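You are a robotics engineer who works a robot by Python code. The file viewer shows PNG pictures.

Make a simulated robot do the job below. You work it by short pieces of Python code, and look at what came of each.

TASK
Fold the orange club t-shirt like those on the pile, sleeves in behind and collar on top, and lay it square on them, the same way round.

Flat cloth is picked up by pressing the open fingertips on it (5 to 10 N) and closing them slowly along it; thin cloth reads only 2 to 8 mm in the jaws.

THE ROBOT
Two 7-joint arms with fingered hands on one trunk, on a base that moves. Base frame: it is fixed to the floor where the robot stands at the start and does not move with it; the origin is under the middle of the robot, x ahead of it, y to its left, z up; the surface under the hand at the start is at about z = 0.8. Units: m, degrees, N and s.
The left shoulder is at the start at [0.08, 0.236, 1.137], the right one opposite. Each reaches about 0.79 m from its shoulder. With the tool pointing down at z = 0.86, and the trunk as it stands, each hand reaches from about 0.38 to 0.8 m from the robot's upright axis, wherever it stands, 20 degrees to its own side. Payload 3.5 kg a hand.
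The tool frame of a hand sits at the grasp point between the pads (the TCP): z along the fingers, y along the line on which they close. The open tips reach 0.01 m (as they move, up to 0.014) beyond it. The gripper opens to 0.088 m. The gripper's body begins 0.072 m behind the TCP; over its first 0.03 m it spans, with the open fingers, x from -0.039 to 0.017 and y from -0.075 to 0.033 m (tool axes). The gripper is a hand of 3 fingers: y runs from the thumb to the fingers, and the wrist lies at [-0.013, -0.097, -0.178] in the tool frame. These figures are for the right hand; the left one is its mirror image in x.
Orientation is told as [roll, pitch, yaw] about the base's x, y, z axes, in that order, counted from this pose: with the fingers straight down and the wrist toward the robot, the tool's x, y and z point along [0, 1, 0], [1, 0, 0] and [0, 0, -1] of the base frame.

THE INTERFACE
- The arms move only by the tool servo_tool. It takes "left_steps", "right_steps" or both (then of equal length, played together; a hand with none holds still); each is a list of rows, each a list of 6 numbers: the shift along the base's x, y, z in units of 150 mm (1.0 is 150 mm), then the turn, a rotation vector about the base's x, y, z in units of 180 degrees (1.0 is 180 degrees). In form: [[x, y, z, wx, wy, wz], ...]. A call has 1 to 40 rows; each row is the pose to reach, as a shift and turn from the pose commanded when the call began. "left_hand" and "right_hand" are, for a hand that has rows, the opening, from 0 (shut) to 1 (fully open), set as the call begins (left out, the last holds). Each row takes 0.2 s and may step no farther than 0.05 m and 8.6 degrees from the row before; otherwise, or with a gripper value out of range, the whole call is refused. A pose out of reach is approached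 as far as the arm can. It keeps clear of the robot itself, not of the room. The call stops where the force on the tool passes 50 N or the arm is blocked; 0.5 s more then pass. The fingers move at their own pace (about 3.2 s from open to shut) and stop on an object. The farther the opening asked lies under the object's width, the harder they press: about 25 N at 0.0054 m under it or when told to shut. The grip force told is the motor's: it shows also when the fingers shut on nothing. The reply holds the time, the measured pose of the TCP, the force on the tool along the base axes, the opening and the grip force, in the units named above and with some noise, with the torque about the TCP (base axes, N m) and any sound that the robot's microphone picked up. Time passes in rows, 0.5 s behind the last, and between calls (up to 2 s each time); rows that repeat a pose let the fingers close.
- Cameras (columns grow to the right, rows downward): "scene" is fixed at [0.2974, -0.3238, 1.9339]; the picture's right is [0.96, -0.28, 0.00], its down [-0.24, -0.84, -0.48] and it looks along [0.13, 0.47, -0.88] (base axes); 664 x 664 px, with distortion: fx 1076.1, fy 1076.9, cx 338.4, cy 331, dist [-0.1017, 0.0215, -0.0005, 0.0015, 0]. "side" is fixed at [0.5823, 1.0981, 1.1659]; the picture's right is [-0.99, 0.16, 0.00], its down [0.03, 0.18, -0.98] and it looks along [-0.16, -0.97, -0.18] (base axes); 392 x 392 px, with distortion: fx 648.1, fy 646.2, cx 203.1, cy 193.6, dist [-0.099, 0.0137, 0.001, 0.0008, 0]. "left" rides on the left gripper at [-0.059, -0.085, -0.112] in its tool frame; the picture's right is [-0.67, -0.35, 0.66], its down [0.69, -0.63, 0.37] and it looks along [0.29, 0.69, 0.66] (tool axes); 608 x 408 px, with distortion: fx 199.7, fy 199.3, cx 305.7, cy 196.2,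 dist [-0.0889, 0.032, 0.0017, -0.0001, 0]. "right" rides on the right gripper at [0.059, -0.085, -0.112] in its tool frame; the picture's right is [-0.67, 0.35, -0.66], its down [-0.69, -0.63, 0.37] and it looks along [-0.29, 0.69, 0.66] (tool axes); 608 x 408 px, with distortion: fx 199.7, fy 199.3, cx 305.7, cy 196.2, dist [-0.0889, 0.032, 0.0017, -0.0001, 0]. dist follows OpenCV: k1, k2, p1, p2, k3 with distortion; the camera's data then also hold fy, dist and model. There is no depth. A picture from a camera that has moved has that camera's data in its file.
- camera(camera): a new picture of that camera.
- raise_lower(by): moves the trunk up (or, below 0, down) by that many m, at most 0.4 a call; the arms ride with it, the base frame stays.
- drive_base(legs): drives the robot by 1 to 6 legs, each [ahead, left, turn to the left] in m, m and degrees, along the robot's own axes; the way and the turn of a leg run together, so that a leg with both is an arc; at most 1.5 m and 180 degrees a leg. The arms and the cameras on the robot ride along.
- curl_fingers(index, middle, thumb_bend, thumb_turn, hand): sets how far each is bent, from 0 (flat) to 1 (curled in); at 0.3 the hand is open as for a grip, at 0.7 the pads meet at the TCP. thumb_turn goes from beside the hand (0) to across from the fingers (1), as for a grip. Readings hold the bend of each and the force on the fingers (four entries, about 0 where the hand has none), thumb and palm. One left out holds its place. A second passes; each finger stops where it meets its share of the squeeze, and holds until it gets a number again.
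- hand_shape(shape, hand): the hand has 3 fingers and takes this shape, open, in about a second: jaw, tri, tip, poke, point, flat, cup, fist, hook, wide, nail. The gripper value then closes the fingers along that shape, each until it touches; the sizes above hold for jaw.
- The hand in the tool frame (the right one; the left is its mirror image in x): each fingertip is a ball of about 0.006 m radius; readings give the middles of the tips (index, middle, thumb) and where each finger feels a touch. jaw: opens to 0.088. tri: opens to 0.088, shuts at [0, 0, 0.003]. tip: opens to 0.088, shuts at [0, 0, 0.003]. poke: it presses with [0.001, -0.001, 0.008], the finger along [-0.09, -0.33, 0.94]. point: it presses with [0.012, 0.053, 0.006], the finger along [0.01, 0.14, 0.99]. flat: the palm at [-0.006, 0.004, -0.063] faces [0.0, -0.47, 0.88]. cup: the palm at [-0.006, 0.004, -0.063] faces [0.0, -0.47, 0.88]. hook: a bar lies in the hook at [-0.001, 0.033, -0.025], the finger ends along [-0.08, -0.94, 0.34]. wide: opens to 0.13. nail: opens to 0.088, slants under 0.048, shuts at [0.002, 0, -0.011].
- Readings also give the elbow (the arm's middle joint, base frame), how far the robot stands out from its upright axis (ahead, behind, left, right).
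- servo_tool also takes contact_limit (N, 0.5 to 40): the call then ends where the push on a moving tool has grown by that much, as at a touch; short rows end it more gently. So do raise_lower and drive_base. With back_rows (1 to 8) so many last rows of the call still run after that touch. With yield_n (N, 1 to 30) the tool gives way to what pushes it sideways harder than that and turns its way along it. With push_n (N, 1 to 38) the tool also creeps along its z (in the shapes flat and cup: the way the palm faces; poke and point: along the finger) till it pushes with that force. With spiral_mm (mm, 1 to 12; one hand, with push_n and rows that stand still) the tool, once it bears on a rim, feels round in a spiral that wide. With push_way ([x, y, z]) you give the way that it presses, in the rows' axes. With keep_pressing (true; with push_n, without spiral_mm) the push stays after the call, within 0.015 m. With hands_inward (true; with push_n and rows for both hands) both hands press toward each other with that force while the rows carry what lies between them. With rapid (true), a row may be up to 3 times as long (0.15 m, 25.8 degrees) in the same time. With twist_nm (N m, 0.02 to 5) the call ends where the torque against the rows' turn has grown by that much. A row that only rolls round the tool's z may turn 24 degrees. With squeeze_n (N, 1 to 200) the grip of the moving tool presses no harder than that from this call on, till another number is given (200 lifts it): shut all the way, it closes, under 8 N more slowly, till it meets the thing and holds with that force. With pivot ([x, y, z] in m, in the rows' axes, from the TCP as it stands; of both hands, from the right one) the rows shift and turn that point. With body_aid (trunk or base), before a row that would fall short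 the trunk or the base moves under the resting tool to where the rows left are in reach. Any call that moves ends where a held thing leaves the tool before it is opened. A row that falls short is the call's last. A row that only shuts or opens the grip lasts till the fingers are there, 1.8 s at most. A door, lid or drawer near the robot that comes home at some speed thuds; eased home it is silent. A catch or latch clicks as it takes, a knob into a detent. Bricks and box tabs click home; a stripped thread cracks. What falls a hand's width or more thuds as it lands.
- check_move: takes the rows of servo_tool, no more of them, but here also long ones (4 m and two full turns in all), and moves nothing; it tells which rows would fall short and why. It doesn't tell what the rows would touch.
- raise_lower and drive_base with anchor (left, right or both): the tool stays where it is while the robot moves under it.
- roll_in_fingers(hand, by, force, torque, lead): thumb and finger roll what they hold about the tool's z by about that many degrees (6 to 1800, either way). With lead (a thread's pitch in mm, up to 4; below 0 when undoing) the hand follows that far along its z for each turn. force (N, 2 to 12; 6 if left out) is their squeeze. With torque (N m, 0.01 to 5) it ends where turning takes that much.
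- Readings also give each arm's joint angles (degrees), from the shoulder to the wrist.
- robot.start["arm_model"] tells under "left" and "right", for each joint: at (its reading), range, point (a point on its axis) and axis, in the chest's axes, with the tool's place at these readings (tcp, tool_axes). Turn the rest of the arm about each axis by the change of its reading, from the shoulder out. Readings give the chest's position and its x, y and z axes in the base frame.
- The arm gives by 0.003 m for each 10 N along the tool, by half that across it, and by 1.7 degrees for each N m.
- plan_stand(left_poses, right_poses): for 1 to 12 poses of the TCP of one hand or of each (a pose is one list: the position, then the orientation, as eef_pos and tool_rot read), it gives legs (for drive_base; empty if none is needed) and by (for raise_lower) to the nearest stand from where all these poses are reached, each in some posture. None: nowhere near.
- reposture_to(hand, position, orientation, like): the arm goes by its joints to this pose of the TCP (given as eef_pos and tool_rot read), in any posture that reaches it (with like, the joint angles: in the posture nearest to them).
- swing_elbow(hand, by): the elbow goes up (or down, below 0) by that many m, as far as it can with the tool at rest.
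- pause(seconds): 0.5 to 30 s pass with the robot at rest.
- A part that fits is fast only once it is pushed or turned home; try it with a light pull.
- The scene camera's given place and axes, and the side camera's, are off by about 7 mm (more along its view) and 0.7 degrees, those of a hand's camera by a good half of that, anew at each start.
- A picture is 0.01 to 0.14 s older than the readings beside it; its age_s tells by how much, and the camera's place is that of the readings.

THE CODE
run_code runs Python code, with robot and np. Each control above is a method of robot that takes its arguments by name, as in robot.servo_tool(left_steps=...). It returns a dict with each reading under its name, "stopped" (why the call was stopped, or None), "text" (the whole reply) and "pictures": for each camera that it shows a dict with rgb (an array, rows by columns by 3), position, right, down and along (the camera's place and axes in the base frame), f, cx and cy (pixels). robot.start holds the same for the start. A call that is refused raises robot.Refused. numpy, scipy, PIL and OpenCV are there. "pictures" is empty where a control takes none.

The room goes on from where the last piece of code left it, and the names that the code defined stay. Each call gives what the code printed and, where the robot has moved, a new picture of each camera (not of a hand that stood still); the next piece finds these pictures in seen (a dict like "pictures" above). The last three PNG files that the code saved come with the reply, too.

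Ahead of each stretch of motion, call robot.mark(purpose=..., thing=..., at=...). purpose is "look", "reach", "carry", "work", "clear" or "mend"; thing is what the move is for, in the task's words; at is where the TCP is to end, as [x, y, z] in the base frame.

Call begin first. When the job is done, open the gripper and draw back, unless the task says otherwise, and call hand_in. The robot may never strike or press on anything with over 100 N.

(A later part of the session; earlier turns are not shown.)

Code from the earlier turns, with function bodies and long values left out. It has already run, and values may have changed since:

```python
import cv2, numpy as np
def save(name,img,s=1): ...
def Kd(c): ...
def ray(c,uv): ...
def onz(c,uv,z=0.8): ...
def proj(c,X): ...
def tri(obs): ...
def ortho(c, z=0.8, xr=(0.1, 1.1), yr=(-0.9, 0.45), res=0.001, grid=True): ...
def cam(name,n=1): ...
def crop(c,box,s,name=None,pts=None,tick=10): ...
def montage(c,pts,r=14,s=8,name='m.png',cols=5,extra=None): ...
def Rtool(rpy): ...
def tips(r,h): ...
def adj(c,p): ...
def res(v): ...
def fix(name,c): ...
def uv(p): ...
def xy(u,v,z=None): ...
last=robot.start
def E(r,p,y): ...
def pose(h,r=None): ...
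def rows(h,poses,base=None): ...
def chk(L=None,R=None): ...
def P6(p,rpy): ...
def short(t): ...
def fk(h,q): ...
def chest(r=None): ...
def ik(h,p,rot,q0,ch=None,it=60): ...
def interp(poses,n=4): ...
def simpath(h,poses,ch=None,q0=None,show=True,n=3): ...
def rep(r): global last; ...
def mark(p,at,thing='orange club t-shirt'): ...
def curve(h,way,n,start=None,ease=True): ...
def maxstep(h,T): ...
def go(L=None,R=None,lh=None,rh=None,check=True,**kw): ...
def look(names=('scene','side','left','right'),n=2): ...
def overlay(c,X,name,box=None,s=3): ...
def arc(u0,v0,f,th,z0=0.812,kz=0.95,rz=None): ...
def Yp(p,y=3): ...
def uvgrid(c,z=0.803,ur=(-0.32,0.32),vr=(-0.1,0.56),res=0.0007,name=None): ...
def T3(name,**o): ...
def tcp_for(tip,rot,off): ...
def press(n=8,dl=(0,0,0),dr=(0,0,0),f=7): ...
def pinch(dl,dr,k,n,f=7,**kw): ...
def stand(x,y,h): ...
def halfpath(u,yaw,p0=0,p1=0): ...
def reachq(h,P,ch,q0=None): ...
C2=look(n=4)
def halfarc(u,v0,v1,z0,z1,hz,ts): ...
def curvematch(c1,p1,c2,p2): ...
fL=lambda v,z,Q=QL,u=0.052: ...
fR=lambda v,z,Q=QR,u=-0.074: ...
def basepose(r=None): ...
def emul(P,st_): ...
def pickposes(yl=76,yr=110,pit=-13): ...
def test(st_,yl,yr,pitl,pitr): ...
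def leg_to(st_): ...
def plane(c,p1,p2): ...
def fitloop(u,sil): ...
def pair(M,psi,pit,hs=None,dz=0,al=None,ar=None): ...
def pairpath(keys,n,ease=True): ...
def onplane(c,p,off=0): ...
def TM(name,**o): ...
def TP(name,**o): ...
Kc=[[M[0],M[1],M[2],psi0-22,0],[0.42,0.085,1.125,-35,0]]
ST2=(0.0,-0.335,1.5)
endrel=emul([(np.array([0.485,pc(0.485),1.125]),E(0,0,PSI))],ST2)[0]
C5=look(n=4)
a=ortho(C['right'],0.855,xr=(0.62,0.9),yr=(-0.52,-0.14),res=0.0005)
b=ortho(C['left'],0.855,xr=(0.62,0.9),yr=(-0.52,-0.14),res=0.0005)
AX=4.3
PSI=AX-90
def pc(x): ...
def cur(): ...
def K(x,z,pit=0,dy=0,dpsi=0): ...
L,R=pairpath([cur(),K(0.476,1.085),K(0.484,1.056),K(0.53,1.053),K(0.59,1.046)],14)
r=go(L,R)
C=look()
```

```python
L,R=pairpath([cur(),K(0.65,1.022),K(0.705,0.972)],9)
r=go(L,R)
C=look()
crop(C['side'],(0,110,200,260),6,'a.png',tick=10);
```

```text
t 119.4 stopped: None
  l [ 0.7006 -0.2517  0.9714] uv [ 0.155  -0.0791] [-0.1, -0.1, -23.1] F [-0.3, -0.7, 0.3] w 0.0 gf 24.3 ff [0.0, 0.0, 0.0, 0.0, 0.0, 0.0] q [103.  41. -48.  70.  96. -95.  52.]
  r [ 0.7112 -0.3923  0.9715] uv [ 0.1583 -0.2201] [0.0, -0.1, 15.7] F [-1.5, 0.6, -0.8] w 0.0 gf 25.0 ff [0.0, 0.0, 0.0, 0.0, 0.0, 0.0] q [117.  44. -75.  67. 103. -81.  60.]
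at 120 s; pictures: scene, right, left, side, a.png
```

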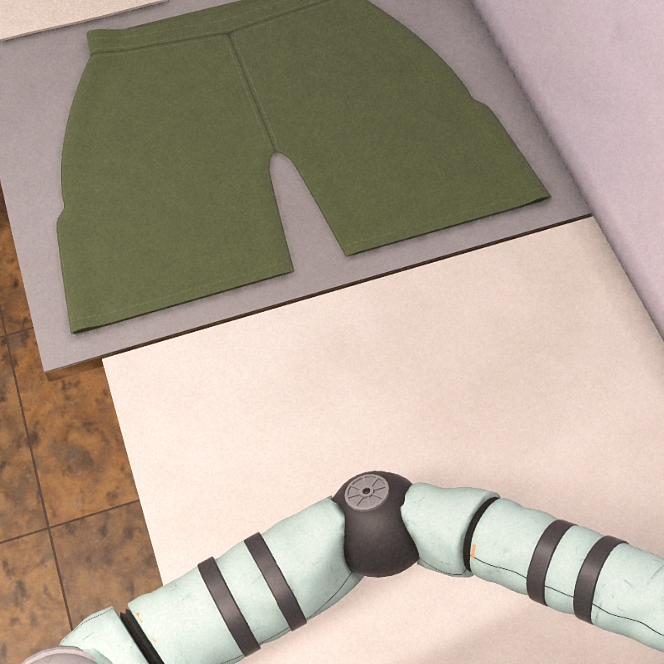

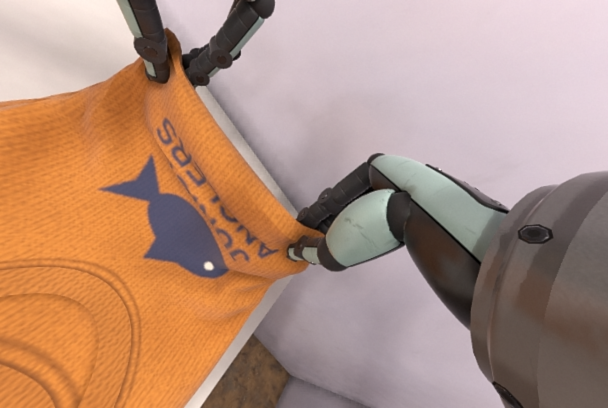

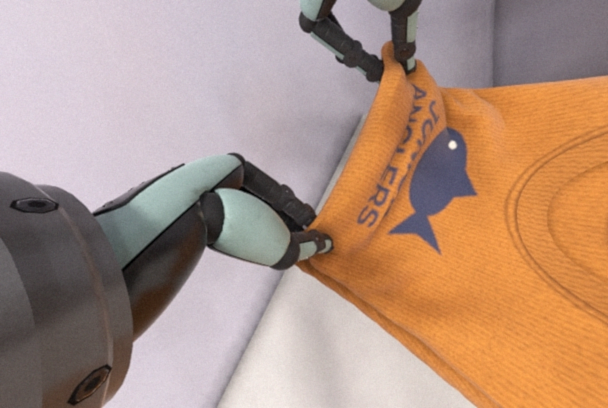

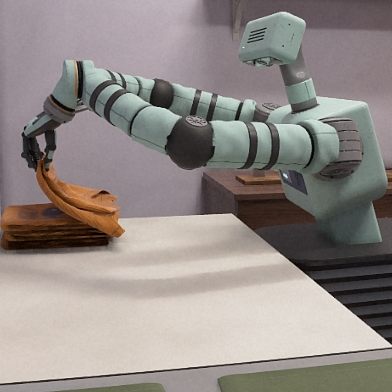

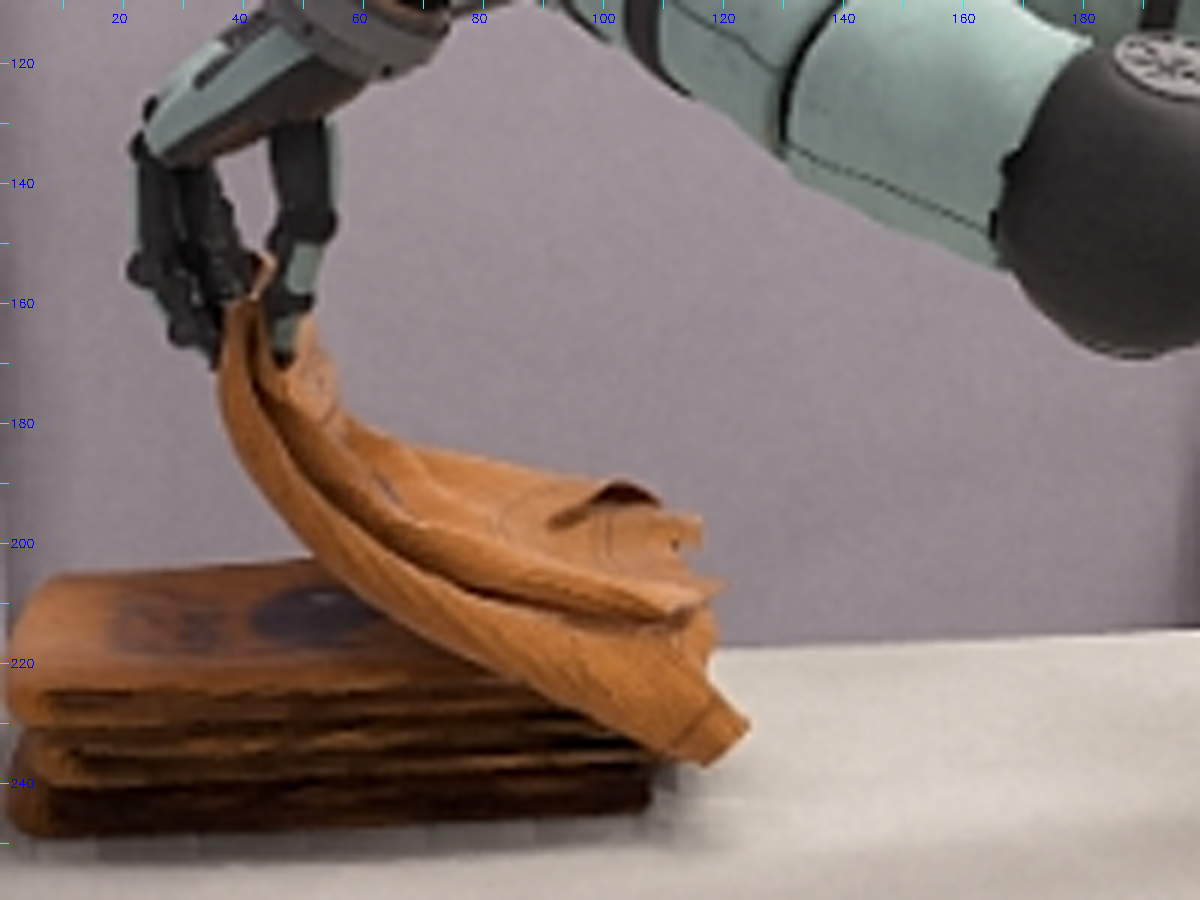

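```python
C6=look(n=4);C=C6
def pileov(im,xr,yr,res):
    P=np.array([[0.56,-0.232],[0.783,-0.22],[0.796,-0.408],[0.575,-0.437]])
    cv2.polylines(im,[np.c_[(yr[1]-P[:,1])/res,(xr[1]-P[:,0])/res].astype(np.int32)],True,(0,255,0),1);return im
xr=(0.48,0.84);yr=(-0.5,-0.16)
save('a.png',np.hstack([pileov(ortho(C[k],0.885,xr=xr,yr=yr,res=0.0005),xr,yr,0.0005) for k in ['left','right']]))
curvematch(C['right'],[(60,95),(30,98),(3,102)],C['left'],[(330,285),(380,325),(420,358),(450,383),(476,407)])
save('b.png',C['left']['rgb'],2);save('c.png',C['right']['rgb'],2)
```

```text
(60, 95) [377. 323.] [ 0.1106 -0.0373] 0.9027 [0.0001, 0.0001]
(30, 98) [392. 335.] [ 0.0989 -0.0356] 0.8974 [0.0001, 0.0001]
(3, 102) [405. 345.] [ 0.0897 -0.0332] 0.8901 [0.0001, 0.0001]
at 120 s; pictures: a.png, b.png, c.png
```

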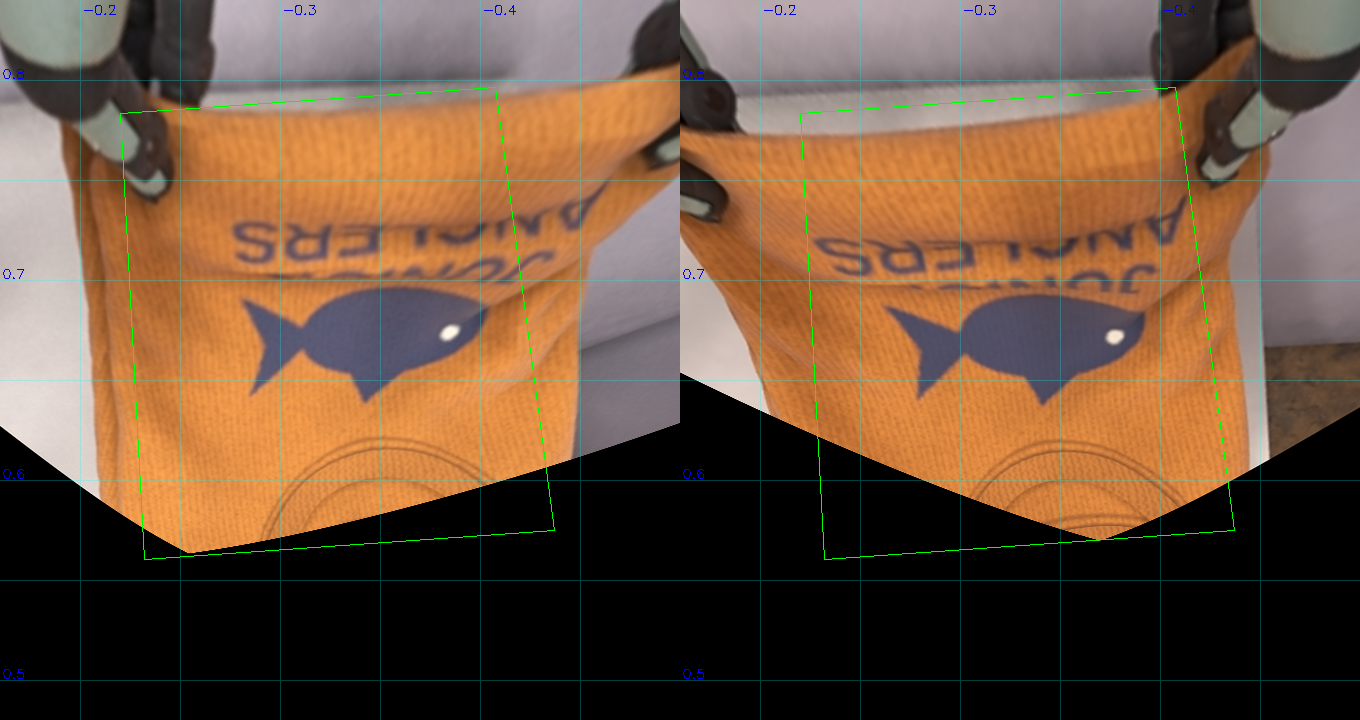

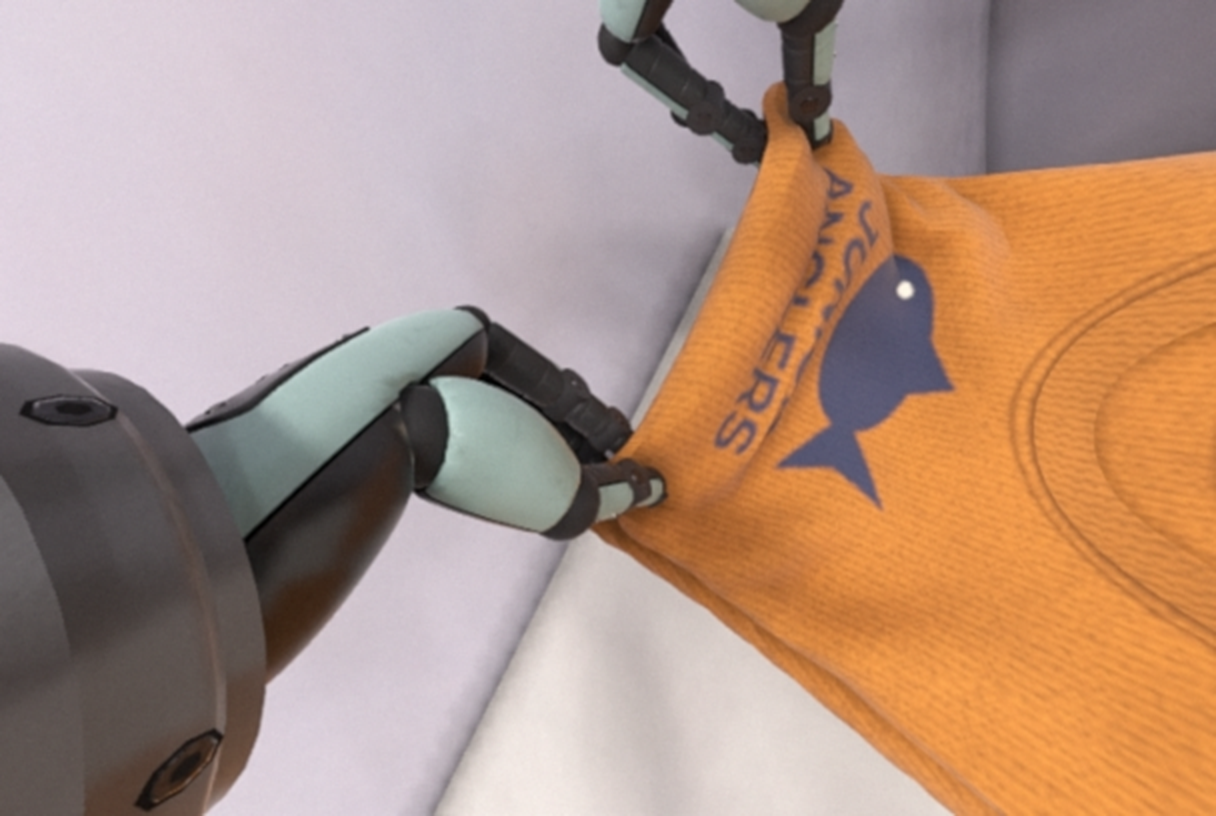

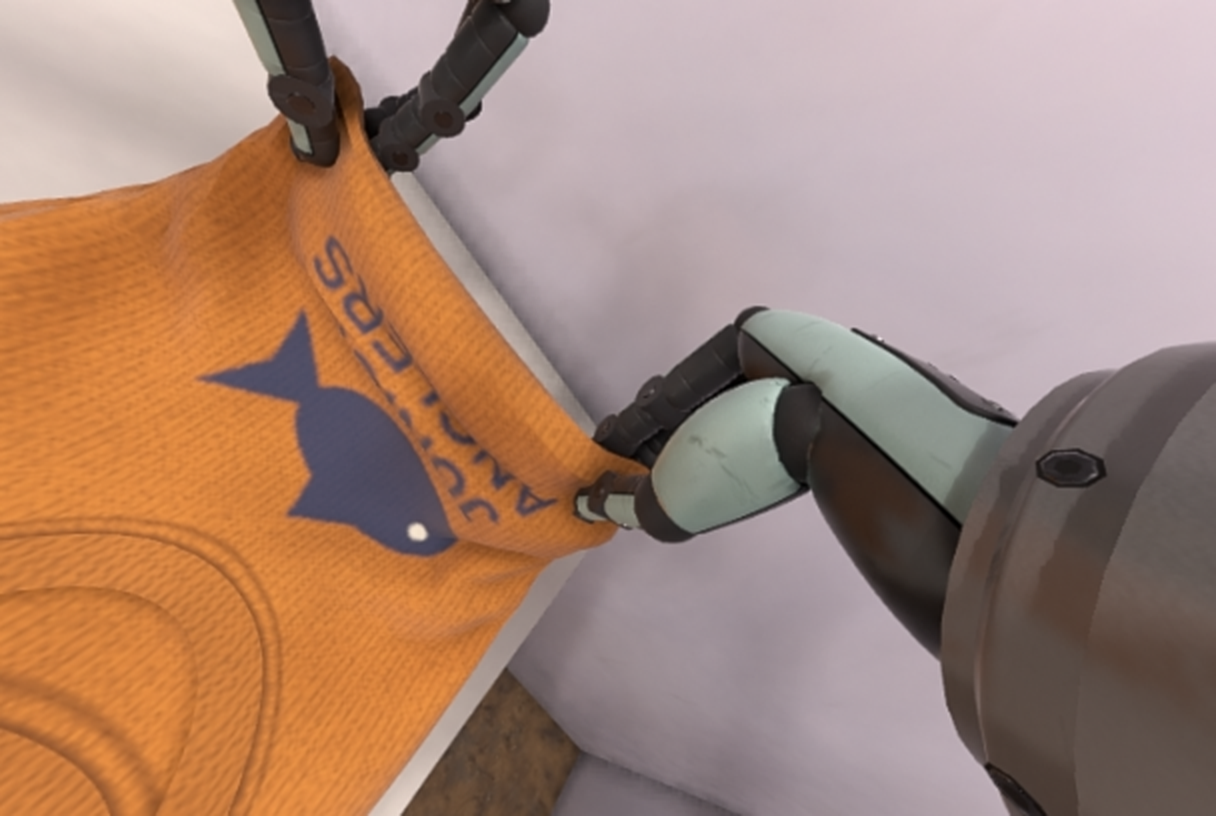

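```python
L,R=pairpath([cur(),K(0.745,0.928,dy=-0.001),K(0.769,0.890,dy=-0.001)],8)
r=go(L,R)
C=look()
crop(C['side'],(0,130,160,260),7,'a.png',tick=10)
save('b.png',np.hstack([pileov(ortho(C[k],0.885,xr=xr,yr=yr,res=0.0005),xr,yr,0.0005) for k in ['left','right']]))
```

```text
t 121.6 stopped: None
  l [ 0.7635 -0.2482  0.8904] uv [ 0.218  -0.0789] [-0.1, 0.0, -23.1] F [-1.4, -0.4, 2.0] w 0.0 gf 25.0 ff [0.1, 0.1, 0.0, 0.0, 0.0, 0.0] q [100.  30. -48.  46.  86. -79.  32.]
  r [ 0.7745 -0.389   0.8907] uv [ 0.2217 -0.2201] [0.1, 0.1, 16.1] F [-3.2, 1.2, 2.6] w 0.0 gf 24.6 ff [0.0, 0.0, 0.0, 0.0, 0.1, 0.1] q [110.  29. -73.  40.  98. -70.  41.]
at 122 s; pictures: scene, right, left, side, a.png, b.png
```

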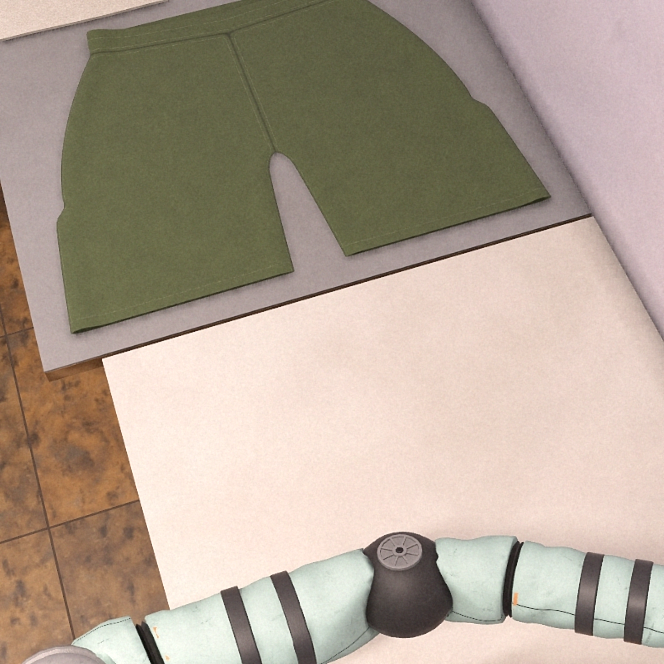

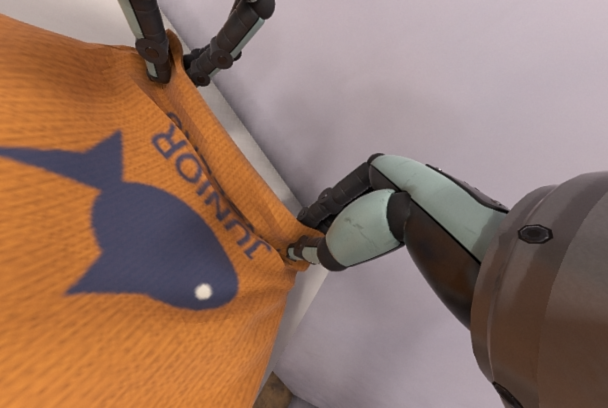

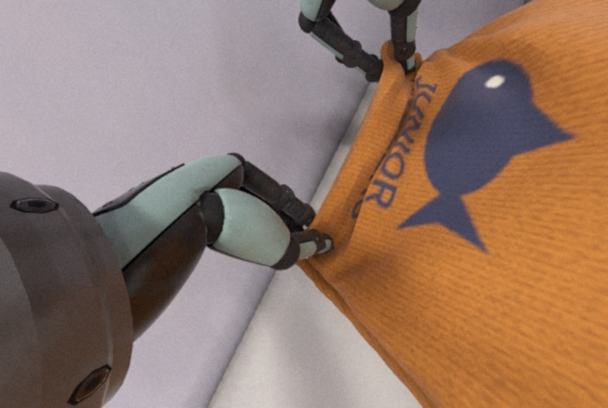

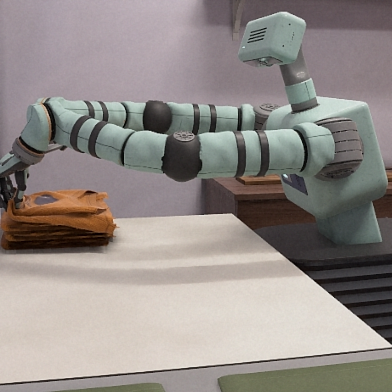

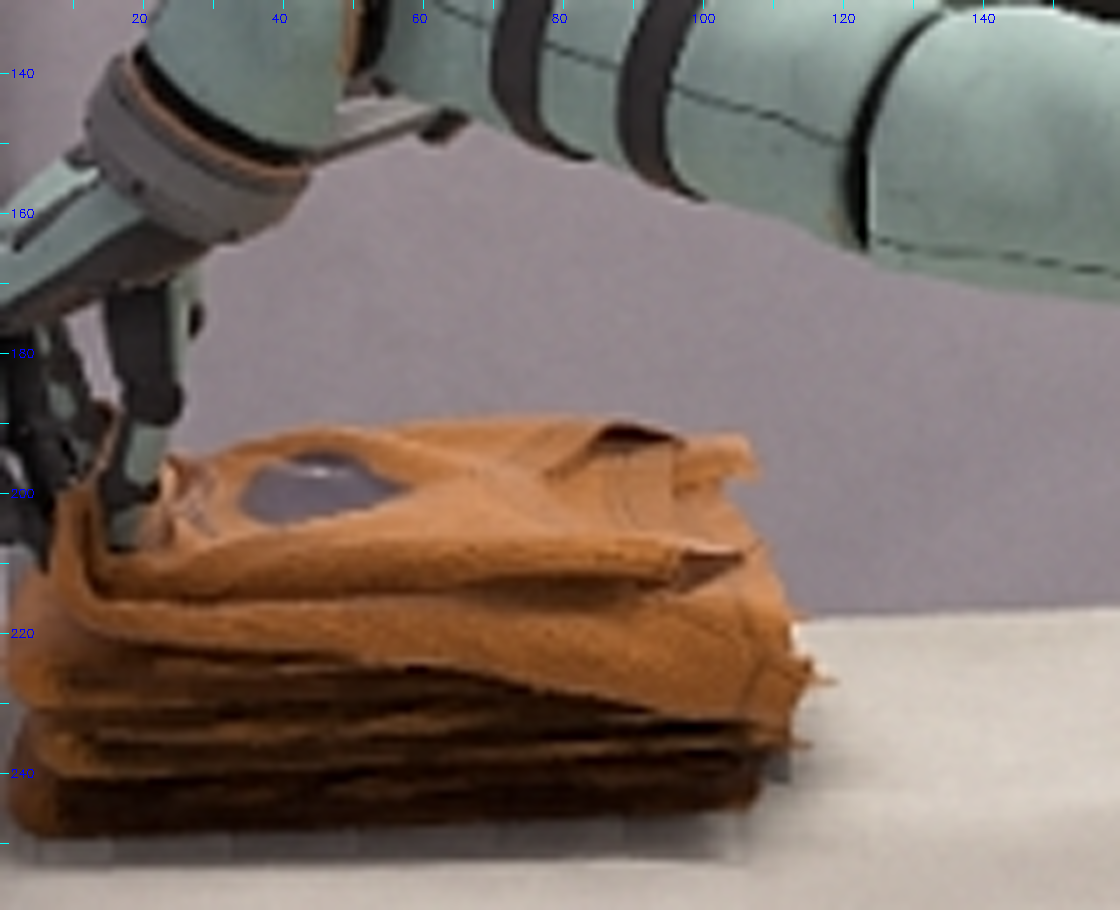

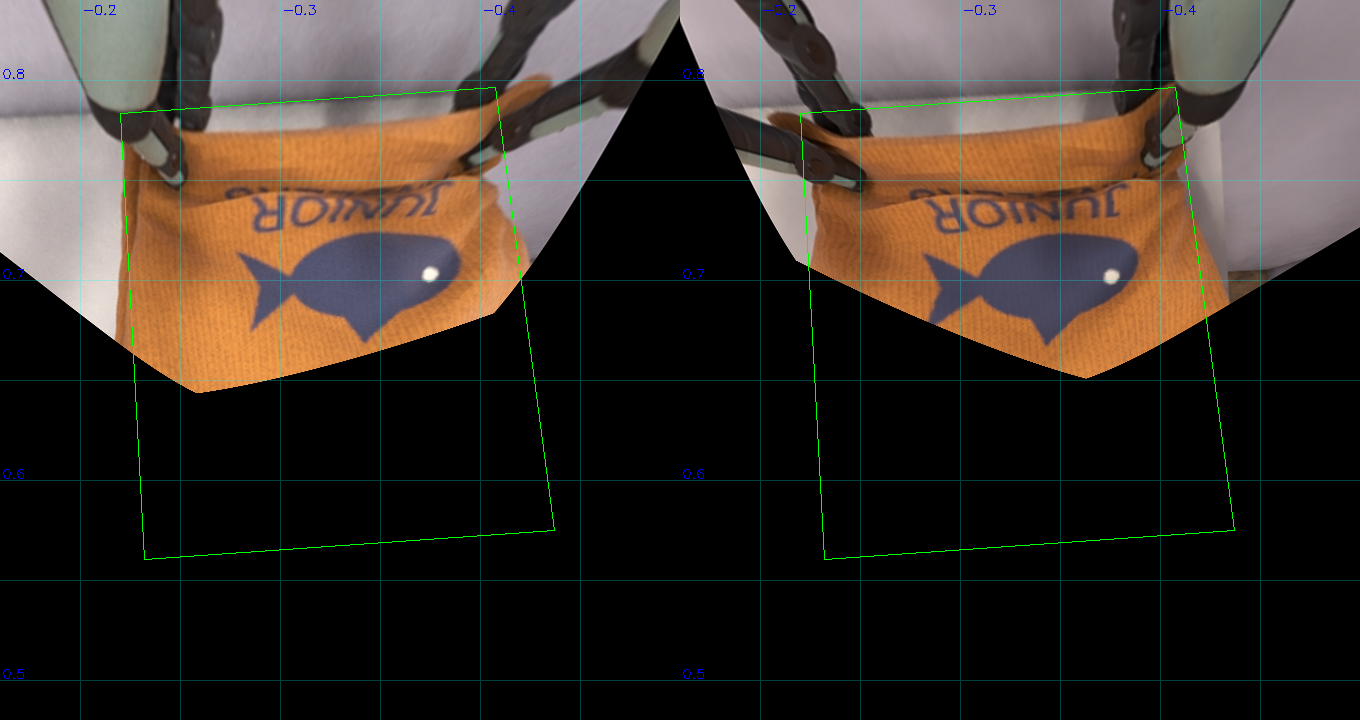

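```python
c0=cur()
L,R=pairpath([c0,K(0.776,0.892,-3,dy=-0.001),K(0.783,0.897,-8,dy=-0.001)],6,ease=False)
mark('clear',R[-1][0])
r=go(L,R,0.36,0.36)
print(tips(r,'left'),tips(r,'right'))
C=look()
crop(C['side'],(0,130,160,260),7,'a.png',tick=10)
save('b.png',np.hstack([pileov(ortho(C[k],0.88,xr=xr,yr=yr,res=0.0005),xr,yr,0.0005) for k in ['left','right']]))
```

```text
t 123.7 stopped: None
  l [ 0.7776 -0.2469  0.8969] uv [ 0.2322 -0.0783] [0.1, -8.0, -23.2] F [0.4, -0.3, 0.8] w 0.0334 gf 0.1 ff [0.0, 0.0, 0.0, 0.0, 0.1, 0.0] q [ 98.  33. -48.  52.  81. -71.  32.]
  r [ 0.7874 -0.3887  0.8963] uv [ 0.2346 -0.2204] [0.0, -7.9, 15.5] F [-1.2, -0.1, -1.7] w 0.0318 gf 0.0 ff [0.1, 0.1, 0.1, 0.0, 0.0, 0.0] q [109.  34. -75.  48.  89. -61.  47.]
[[ 0.7961 -0.2603  0.8959]
 [ 0.802  -0.247   0.8965]
 [ 0.7571 -0.2382  0.8915]] [[ 0.8076 -0.3782  0.8963]
 [ 0.8117 -0.392   0.8949]
 [ 0.7663 -0.3943  0.8908]]
at 124 s; pictures: scene, right, left, side, a.png, b.png
```

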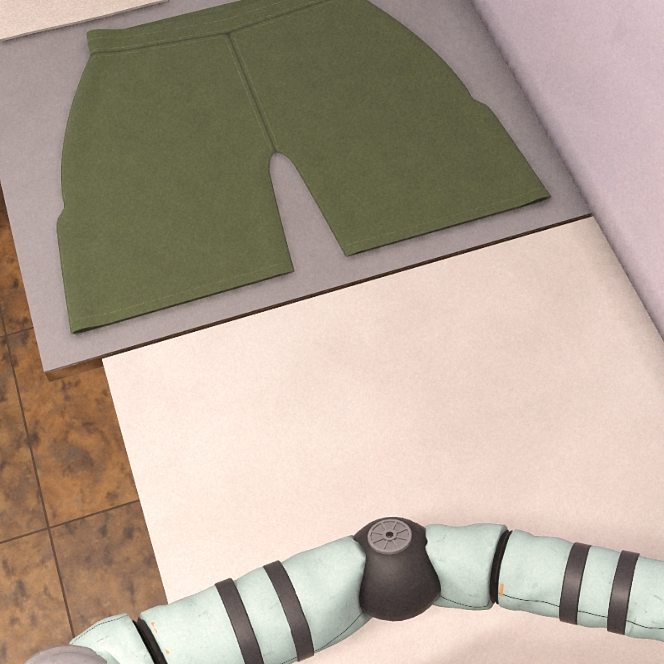

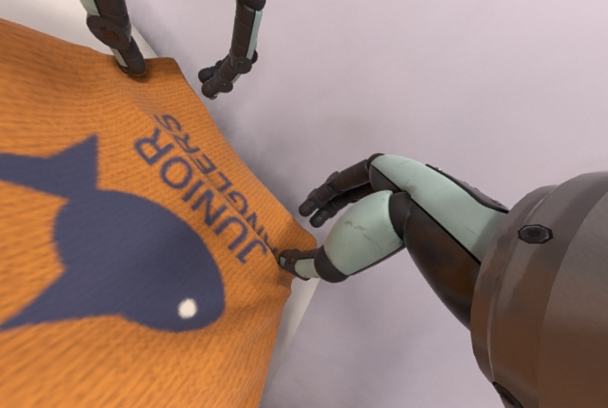

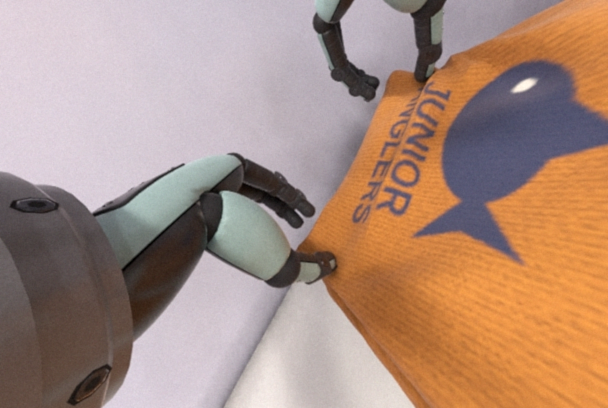

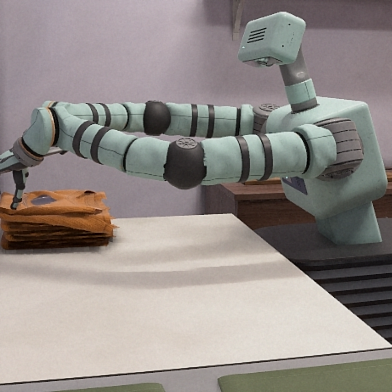

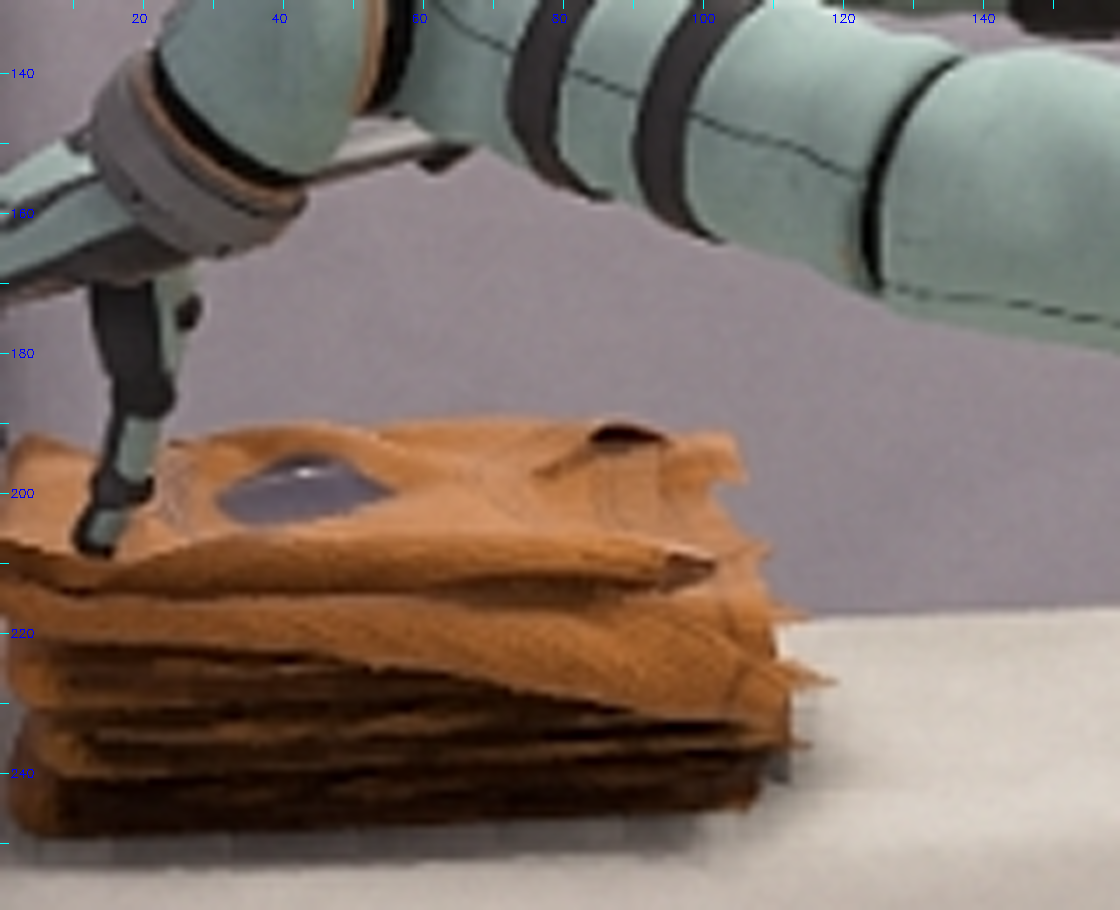

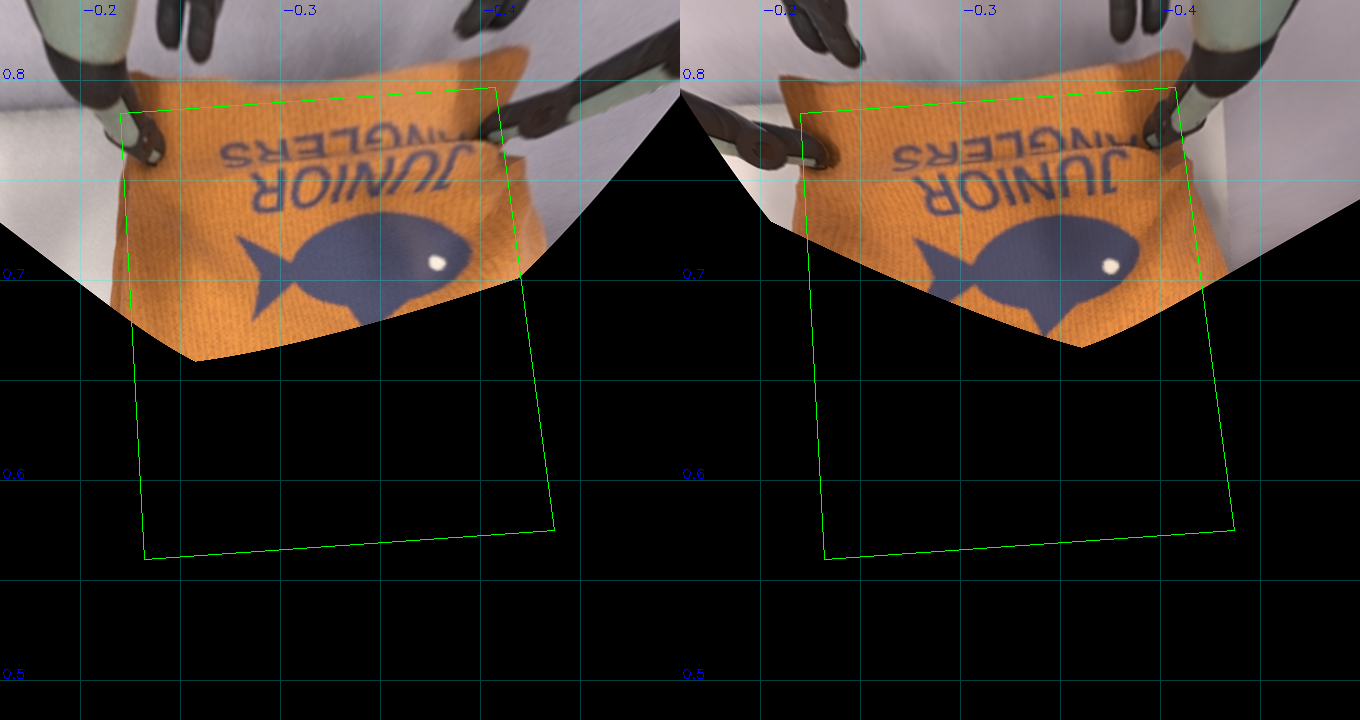

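```python
pl,rl=pose('left');pr,rr=pose('right')
eL=np.array([0.60,-0.17,1.03]);eR=np.array([0.62,-0.49,1.03])
L=curve('left',[(pl+[-0.004,0.002,0.035],rl),(np.array([0.70,-0.21,0.99]),Yp(-3,-23)),(eL,Yp(0,-23))],12)
R=curve('right',[(pr+[-0.004,-0.002,0.035],rr),(np.array([0.715,-0.44,0.99]),Yp(-3,22)),(eR,Yp(0,28))],12)
mark('clear',eR)
r=go(L,R,0.6,0.6)
C7=look(n=4);C=C7
crop(C['side'],(0,170,140,260),8,'a.png',tick=10)
save('b.png',np.hstack([pileov(ortho(C[k],0.875,xr=xr,yr=yr,res=0.0005),xr,yr,0.0005) for k in ['left','right']]))
```

```text
t 126.6 stopped: None
  l [ 0.599  -0.1699  1.0304] uv [0.0578 0.0078] [0.1, 0.0, -22.8] F [-0.9, -0.5, 1.8] w 0.0512 gf 0.1 ff [0.0, 0.0, 0.0, 0.0, 0.1, 0.0] q [ 101.   64.  -44.   97.  113. -105.   65.]
  r [ 0.6184 -0.4908  1.0302] uv [ 0.0605 -0.3137] [-0.3, 0.0, 28.2] F [-0.9, 0.1, -0.8] w 0.0512 gf 0.1 ff [0.1, 0.1, 0.0, 0.0, 0.1, 0.0] q [116.  70. -69.  93. 118. -85.  50.]
at 127 s; pictures: scene, right, left, side, a.png, b.png
```

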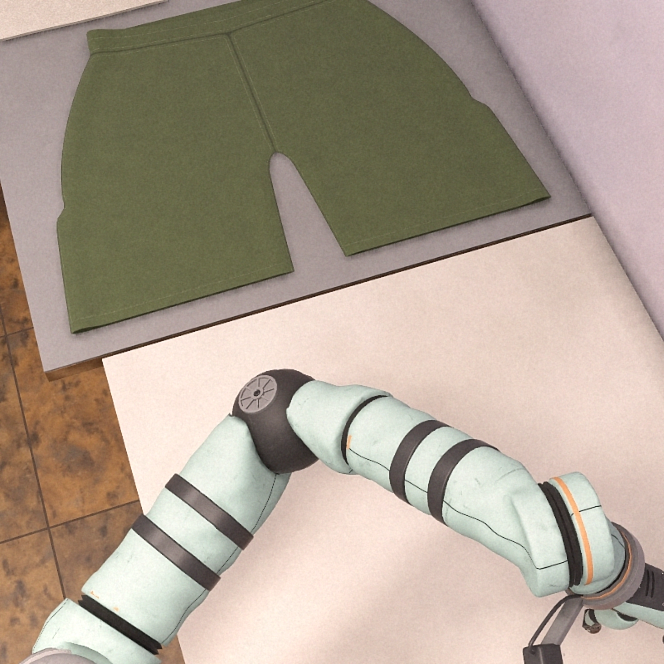

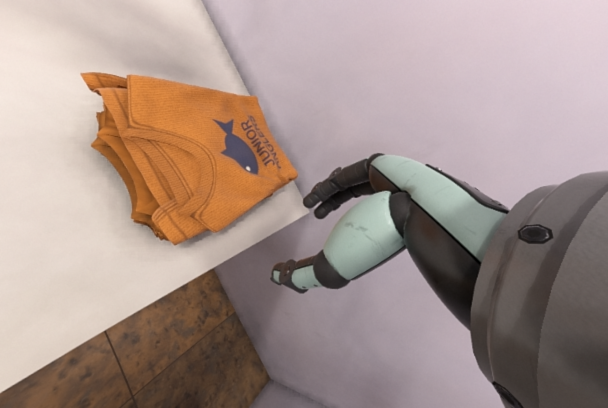

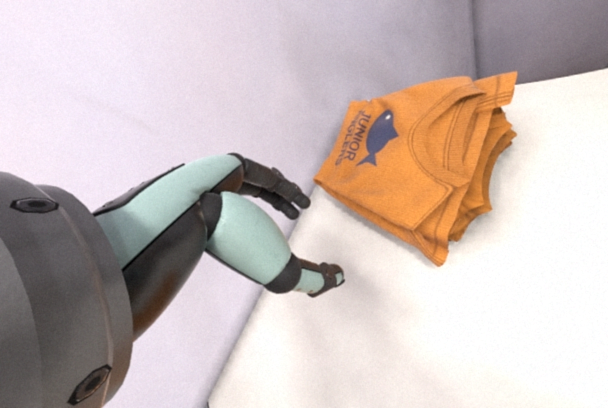

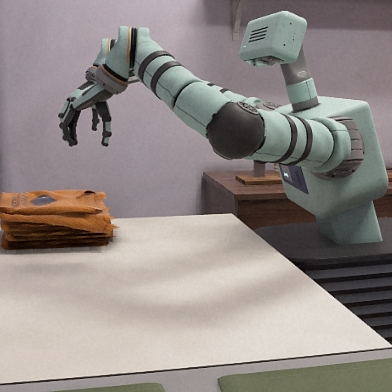

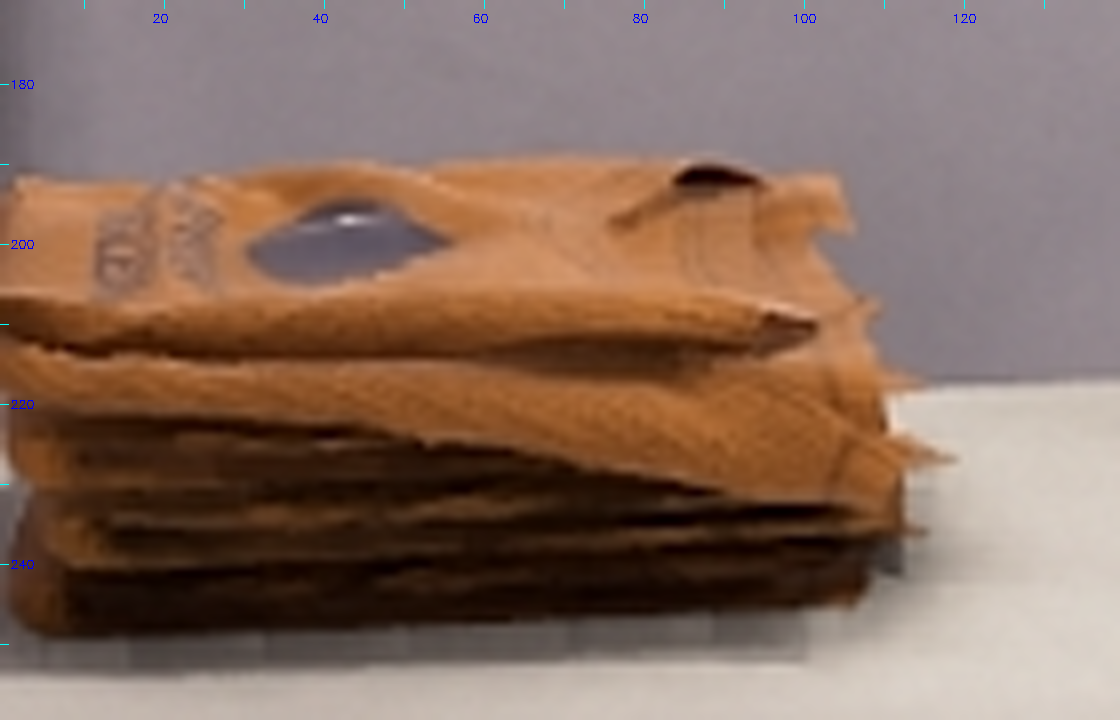

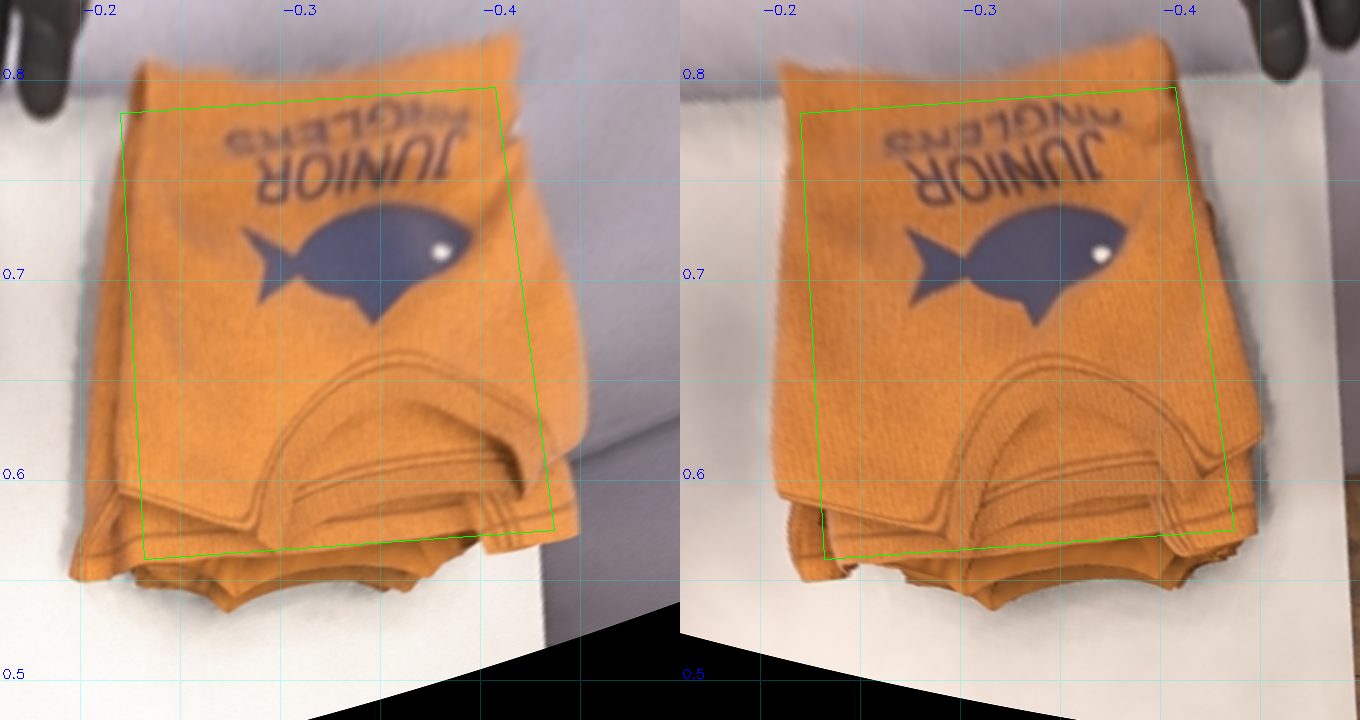

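```python
C8=look(['scene','side','left','right'],3)
print({k:(v['rgb'].shape if isinstance(v,dict) and 'rgb' in v else type(v)) for k,v in C8.items()})
from PIL import Image
Image.fromarray(np.clip(C8['scene']['rgb'],0,255).astype(np.uint8)).save('s8.png')
Image.fromarray(np.clip(C8['left']['rgb'],0,255).astype(np.uint8)).resize((1216,816),Image.LANCZOS).save('l8.png')
Image.fromarray(np.clip(C8['right']['rgb'],0,255).astype(np.uint8)).resize((1216,816),Image.LANCZOS).save('r8.png')
```

```text
{'scene': (664, 664, 3), 'side': (392, 392, 3), 'left': (408, 608, 3), 'right': (408, 608, 3)}
at 127 s; pictures: s8.png, l8.png, r8.png
```

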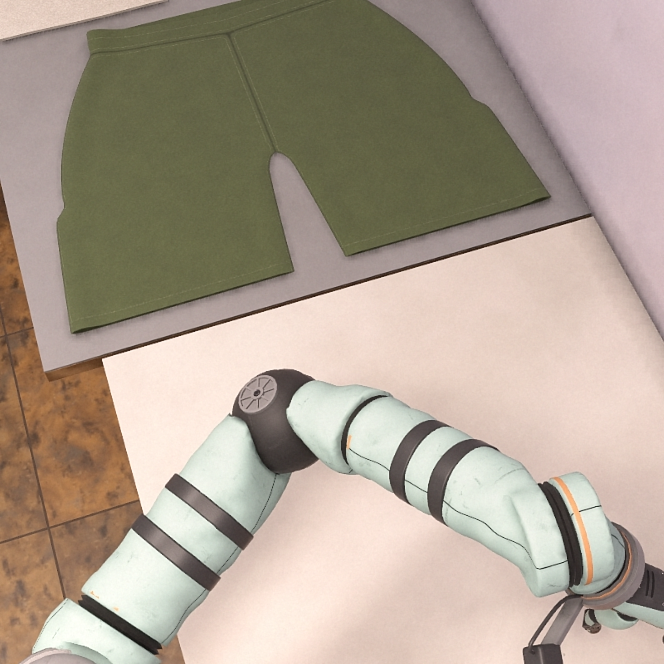

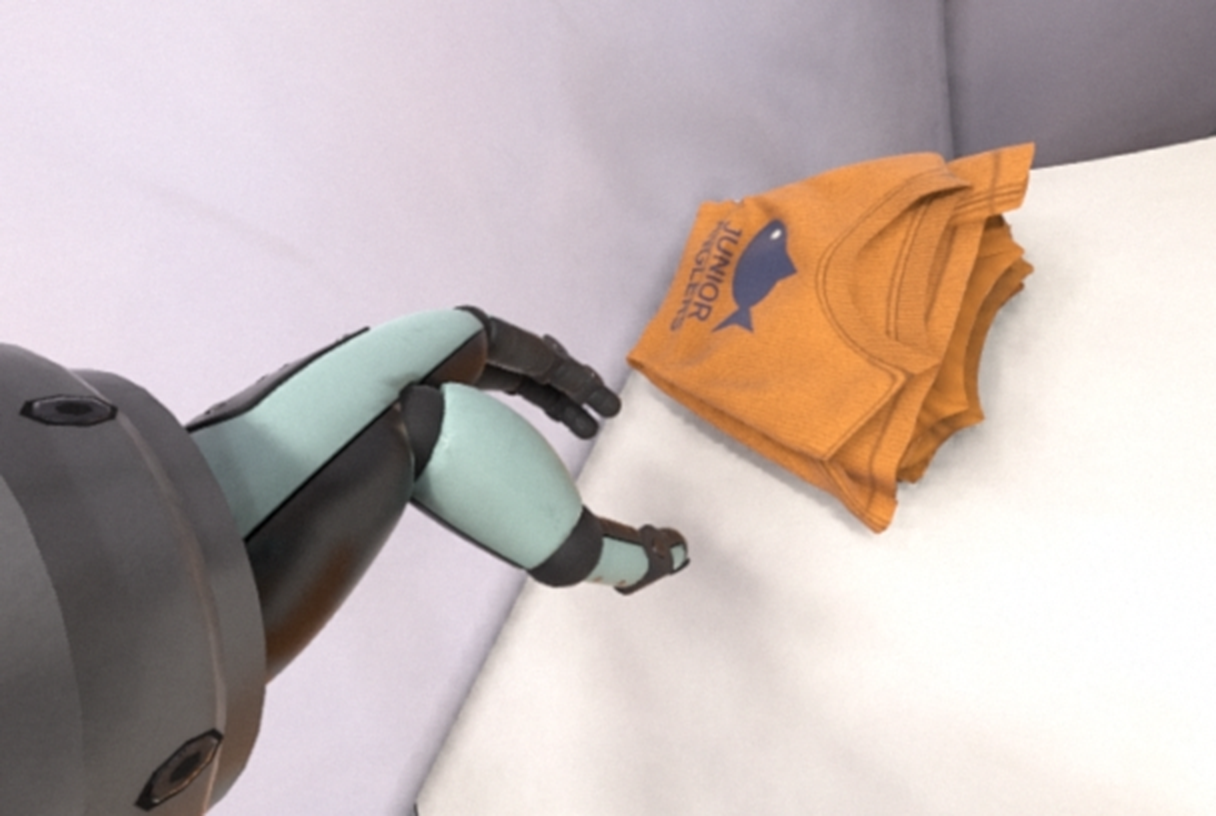

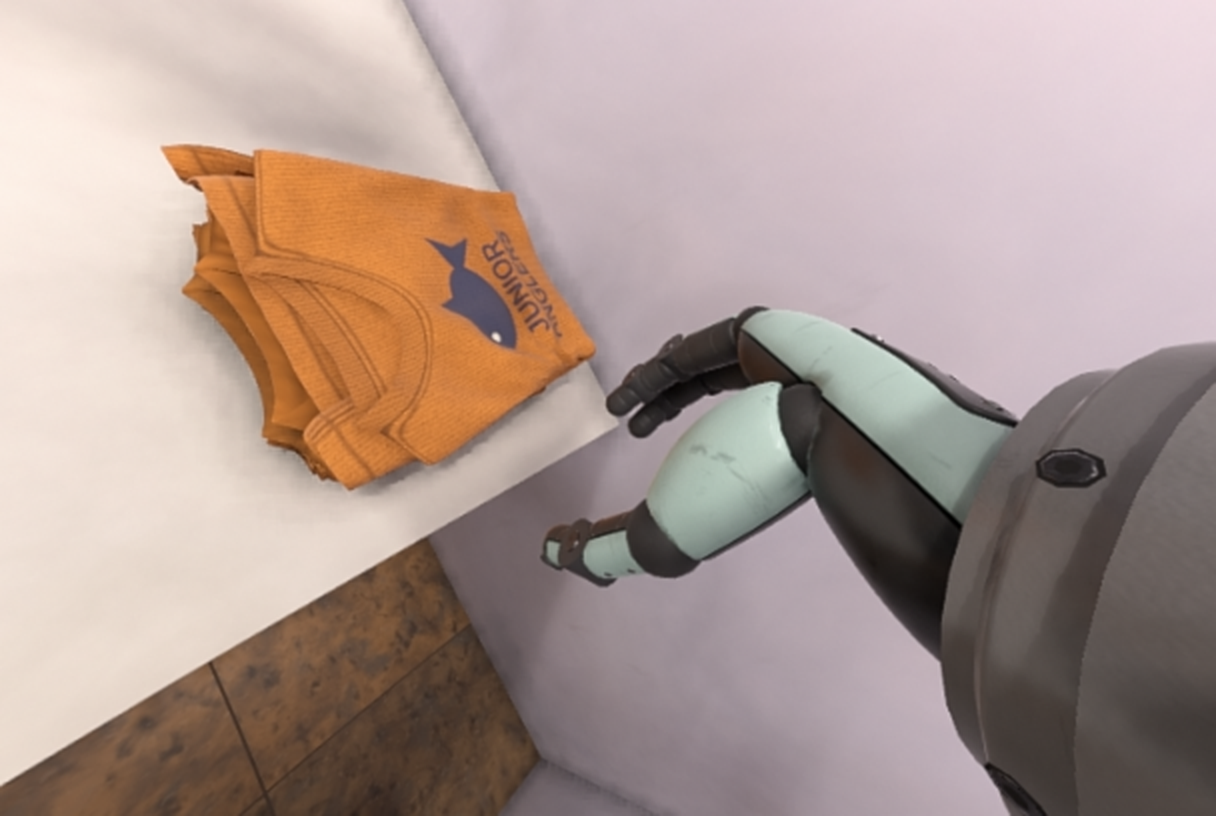

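```python
crop(C8['left'],(300,55,535,280),5,'l8c.png')
crop(C8['right'],(70,60,310,260),5,'r8c.png')
xr=(0.48,0.86);yr=(-0.52,-0.14)
a=pileov(ortho(C8['left'],0.875,xr,yr,0.0006),xr,yr,0.0006)
b=pileov(ortho(C8['right'],0.875,xr,yr,0.0006),xr,yr,0.0006)
s=crop(C8['side'],(100,130,300,260),3)
o=np.concatenate([a,b],1)
s2=np.zeros((s.shape[0],o.shape[1],3),np.uint8);s2[:,:s.shape[1]]=s
save('o8.png',np.concatenate([o,s2],0))
```

```text
at 127 s; pictures: l8c.png, r8c.png, o8.png
```

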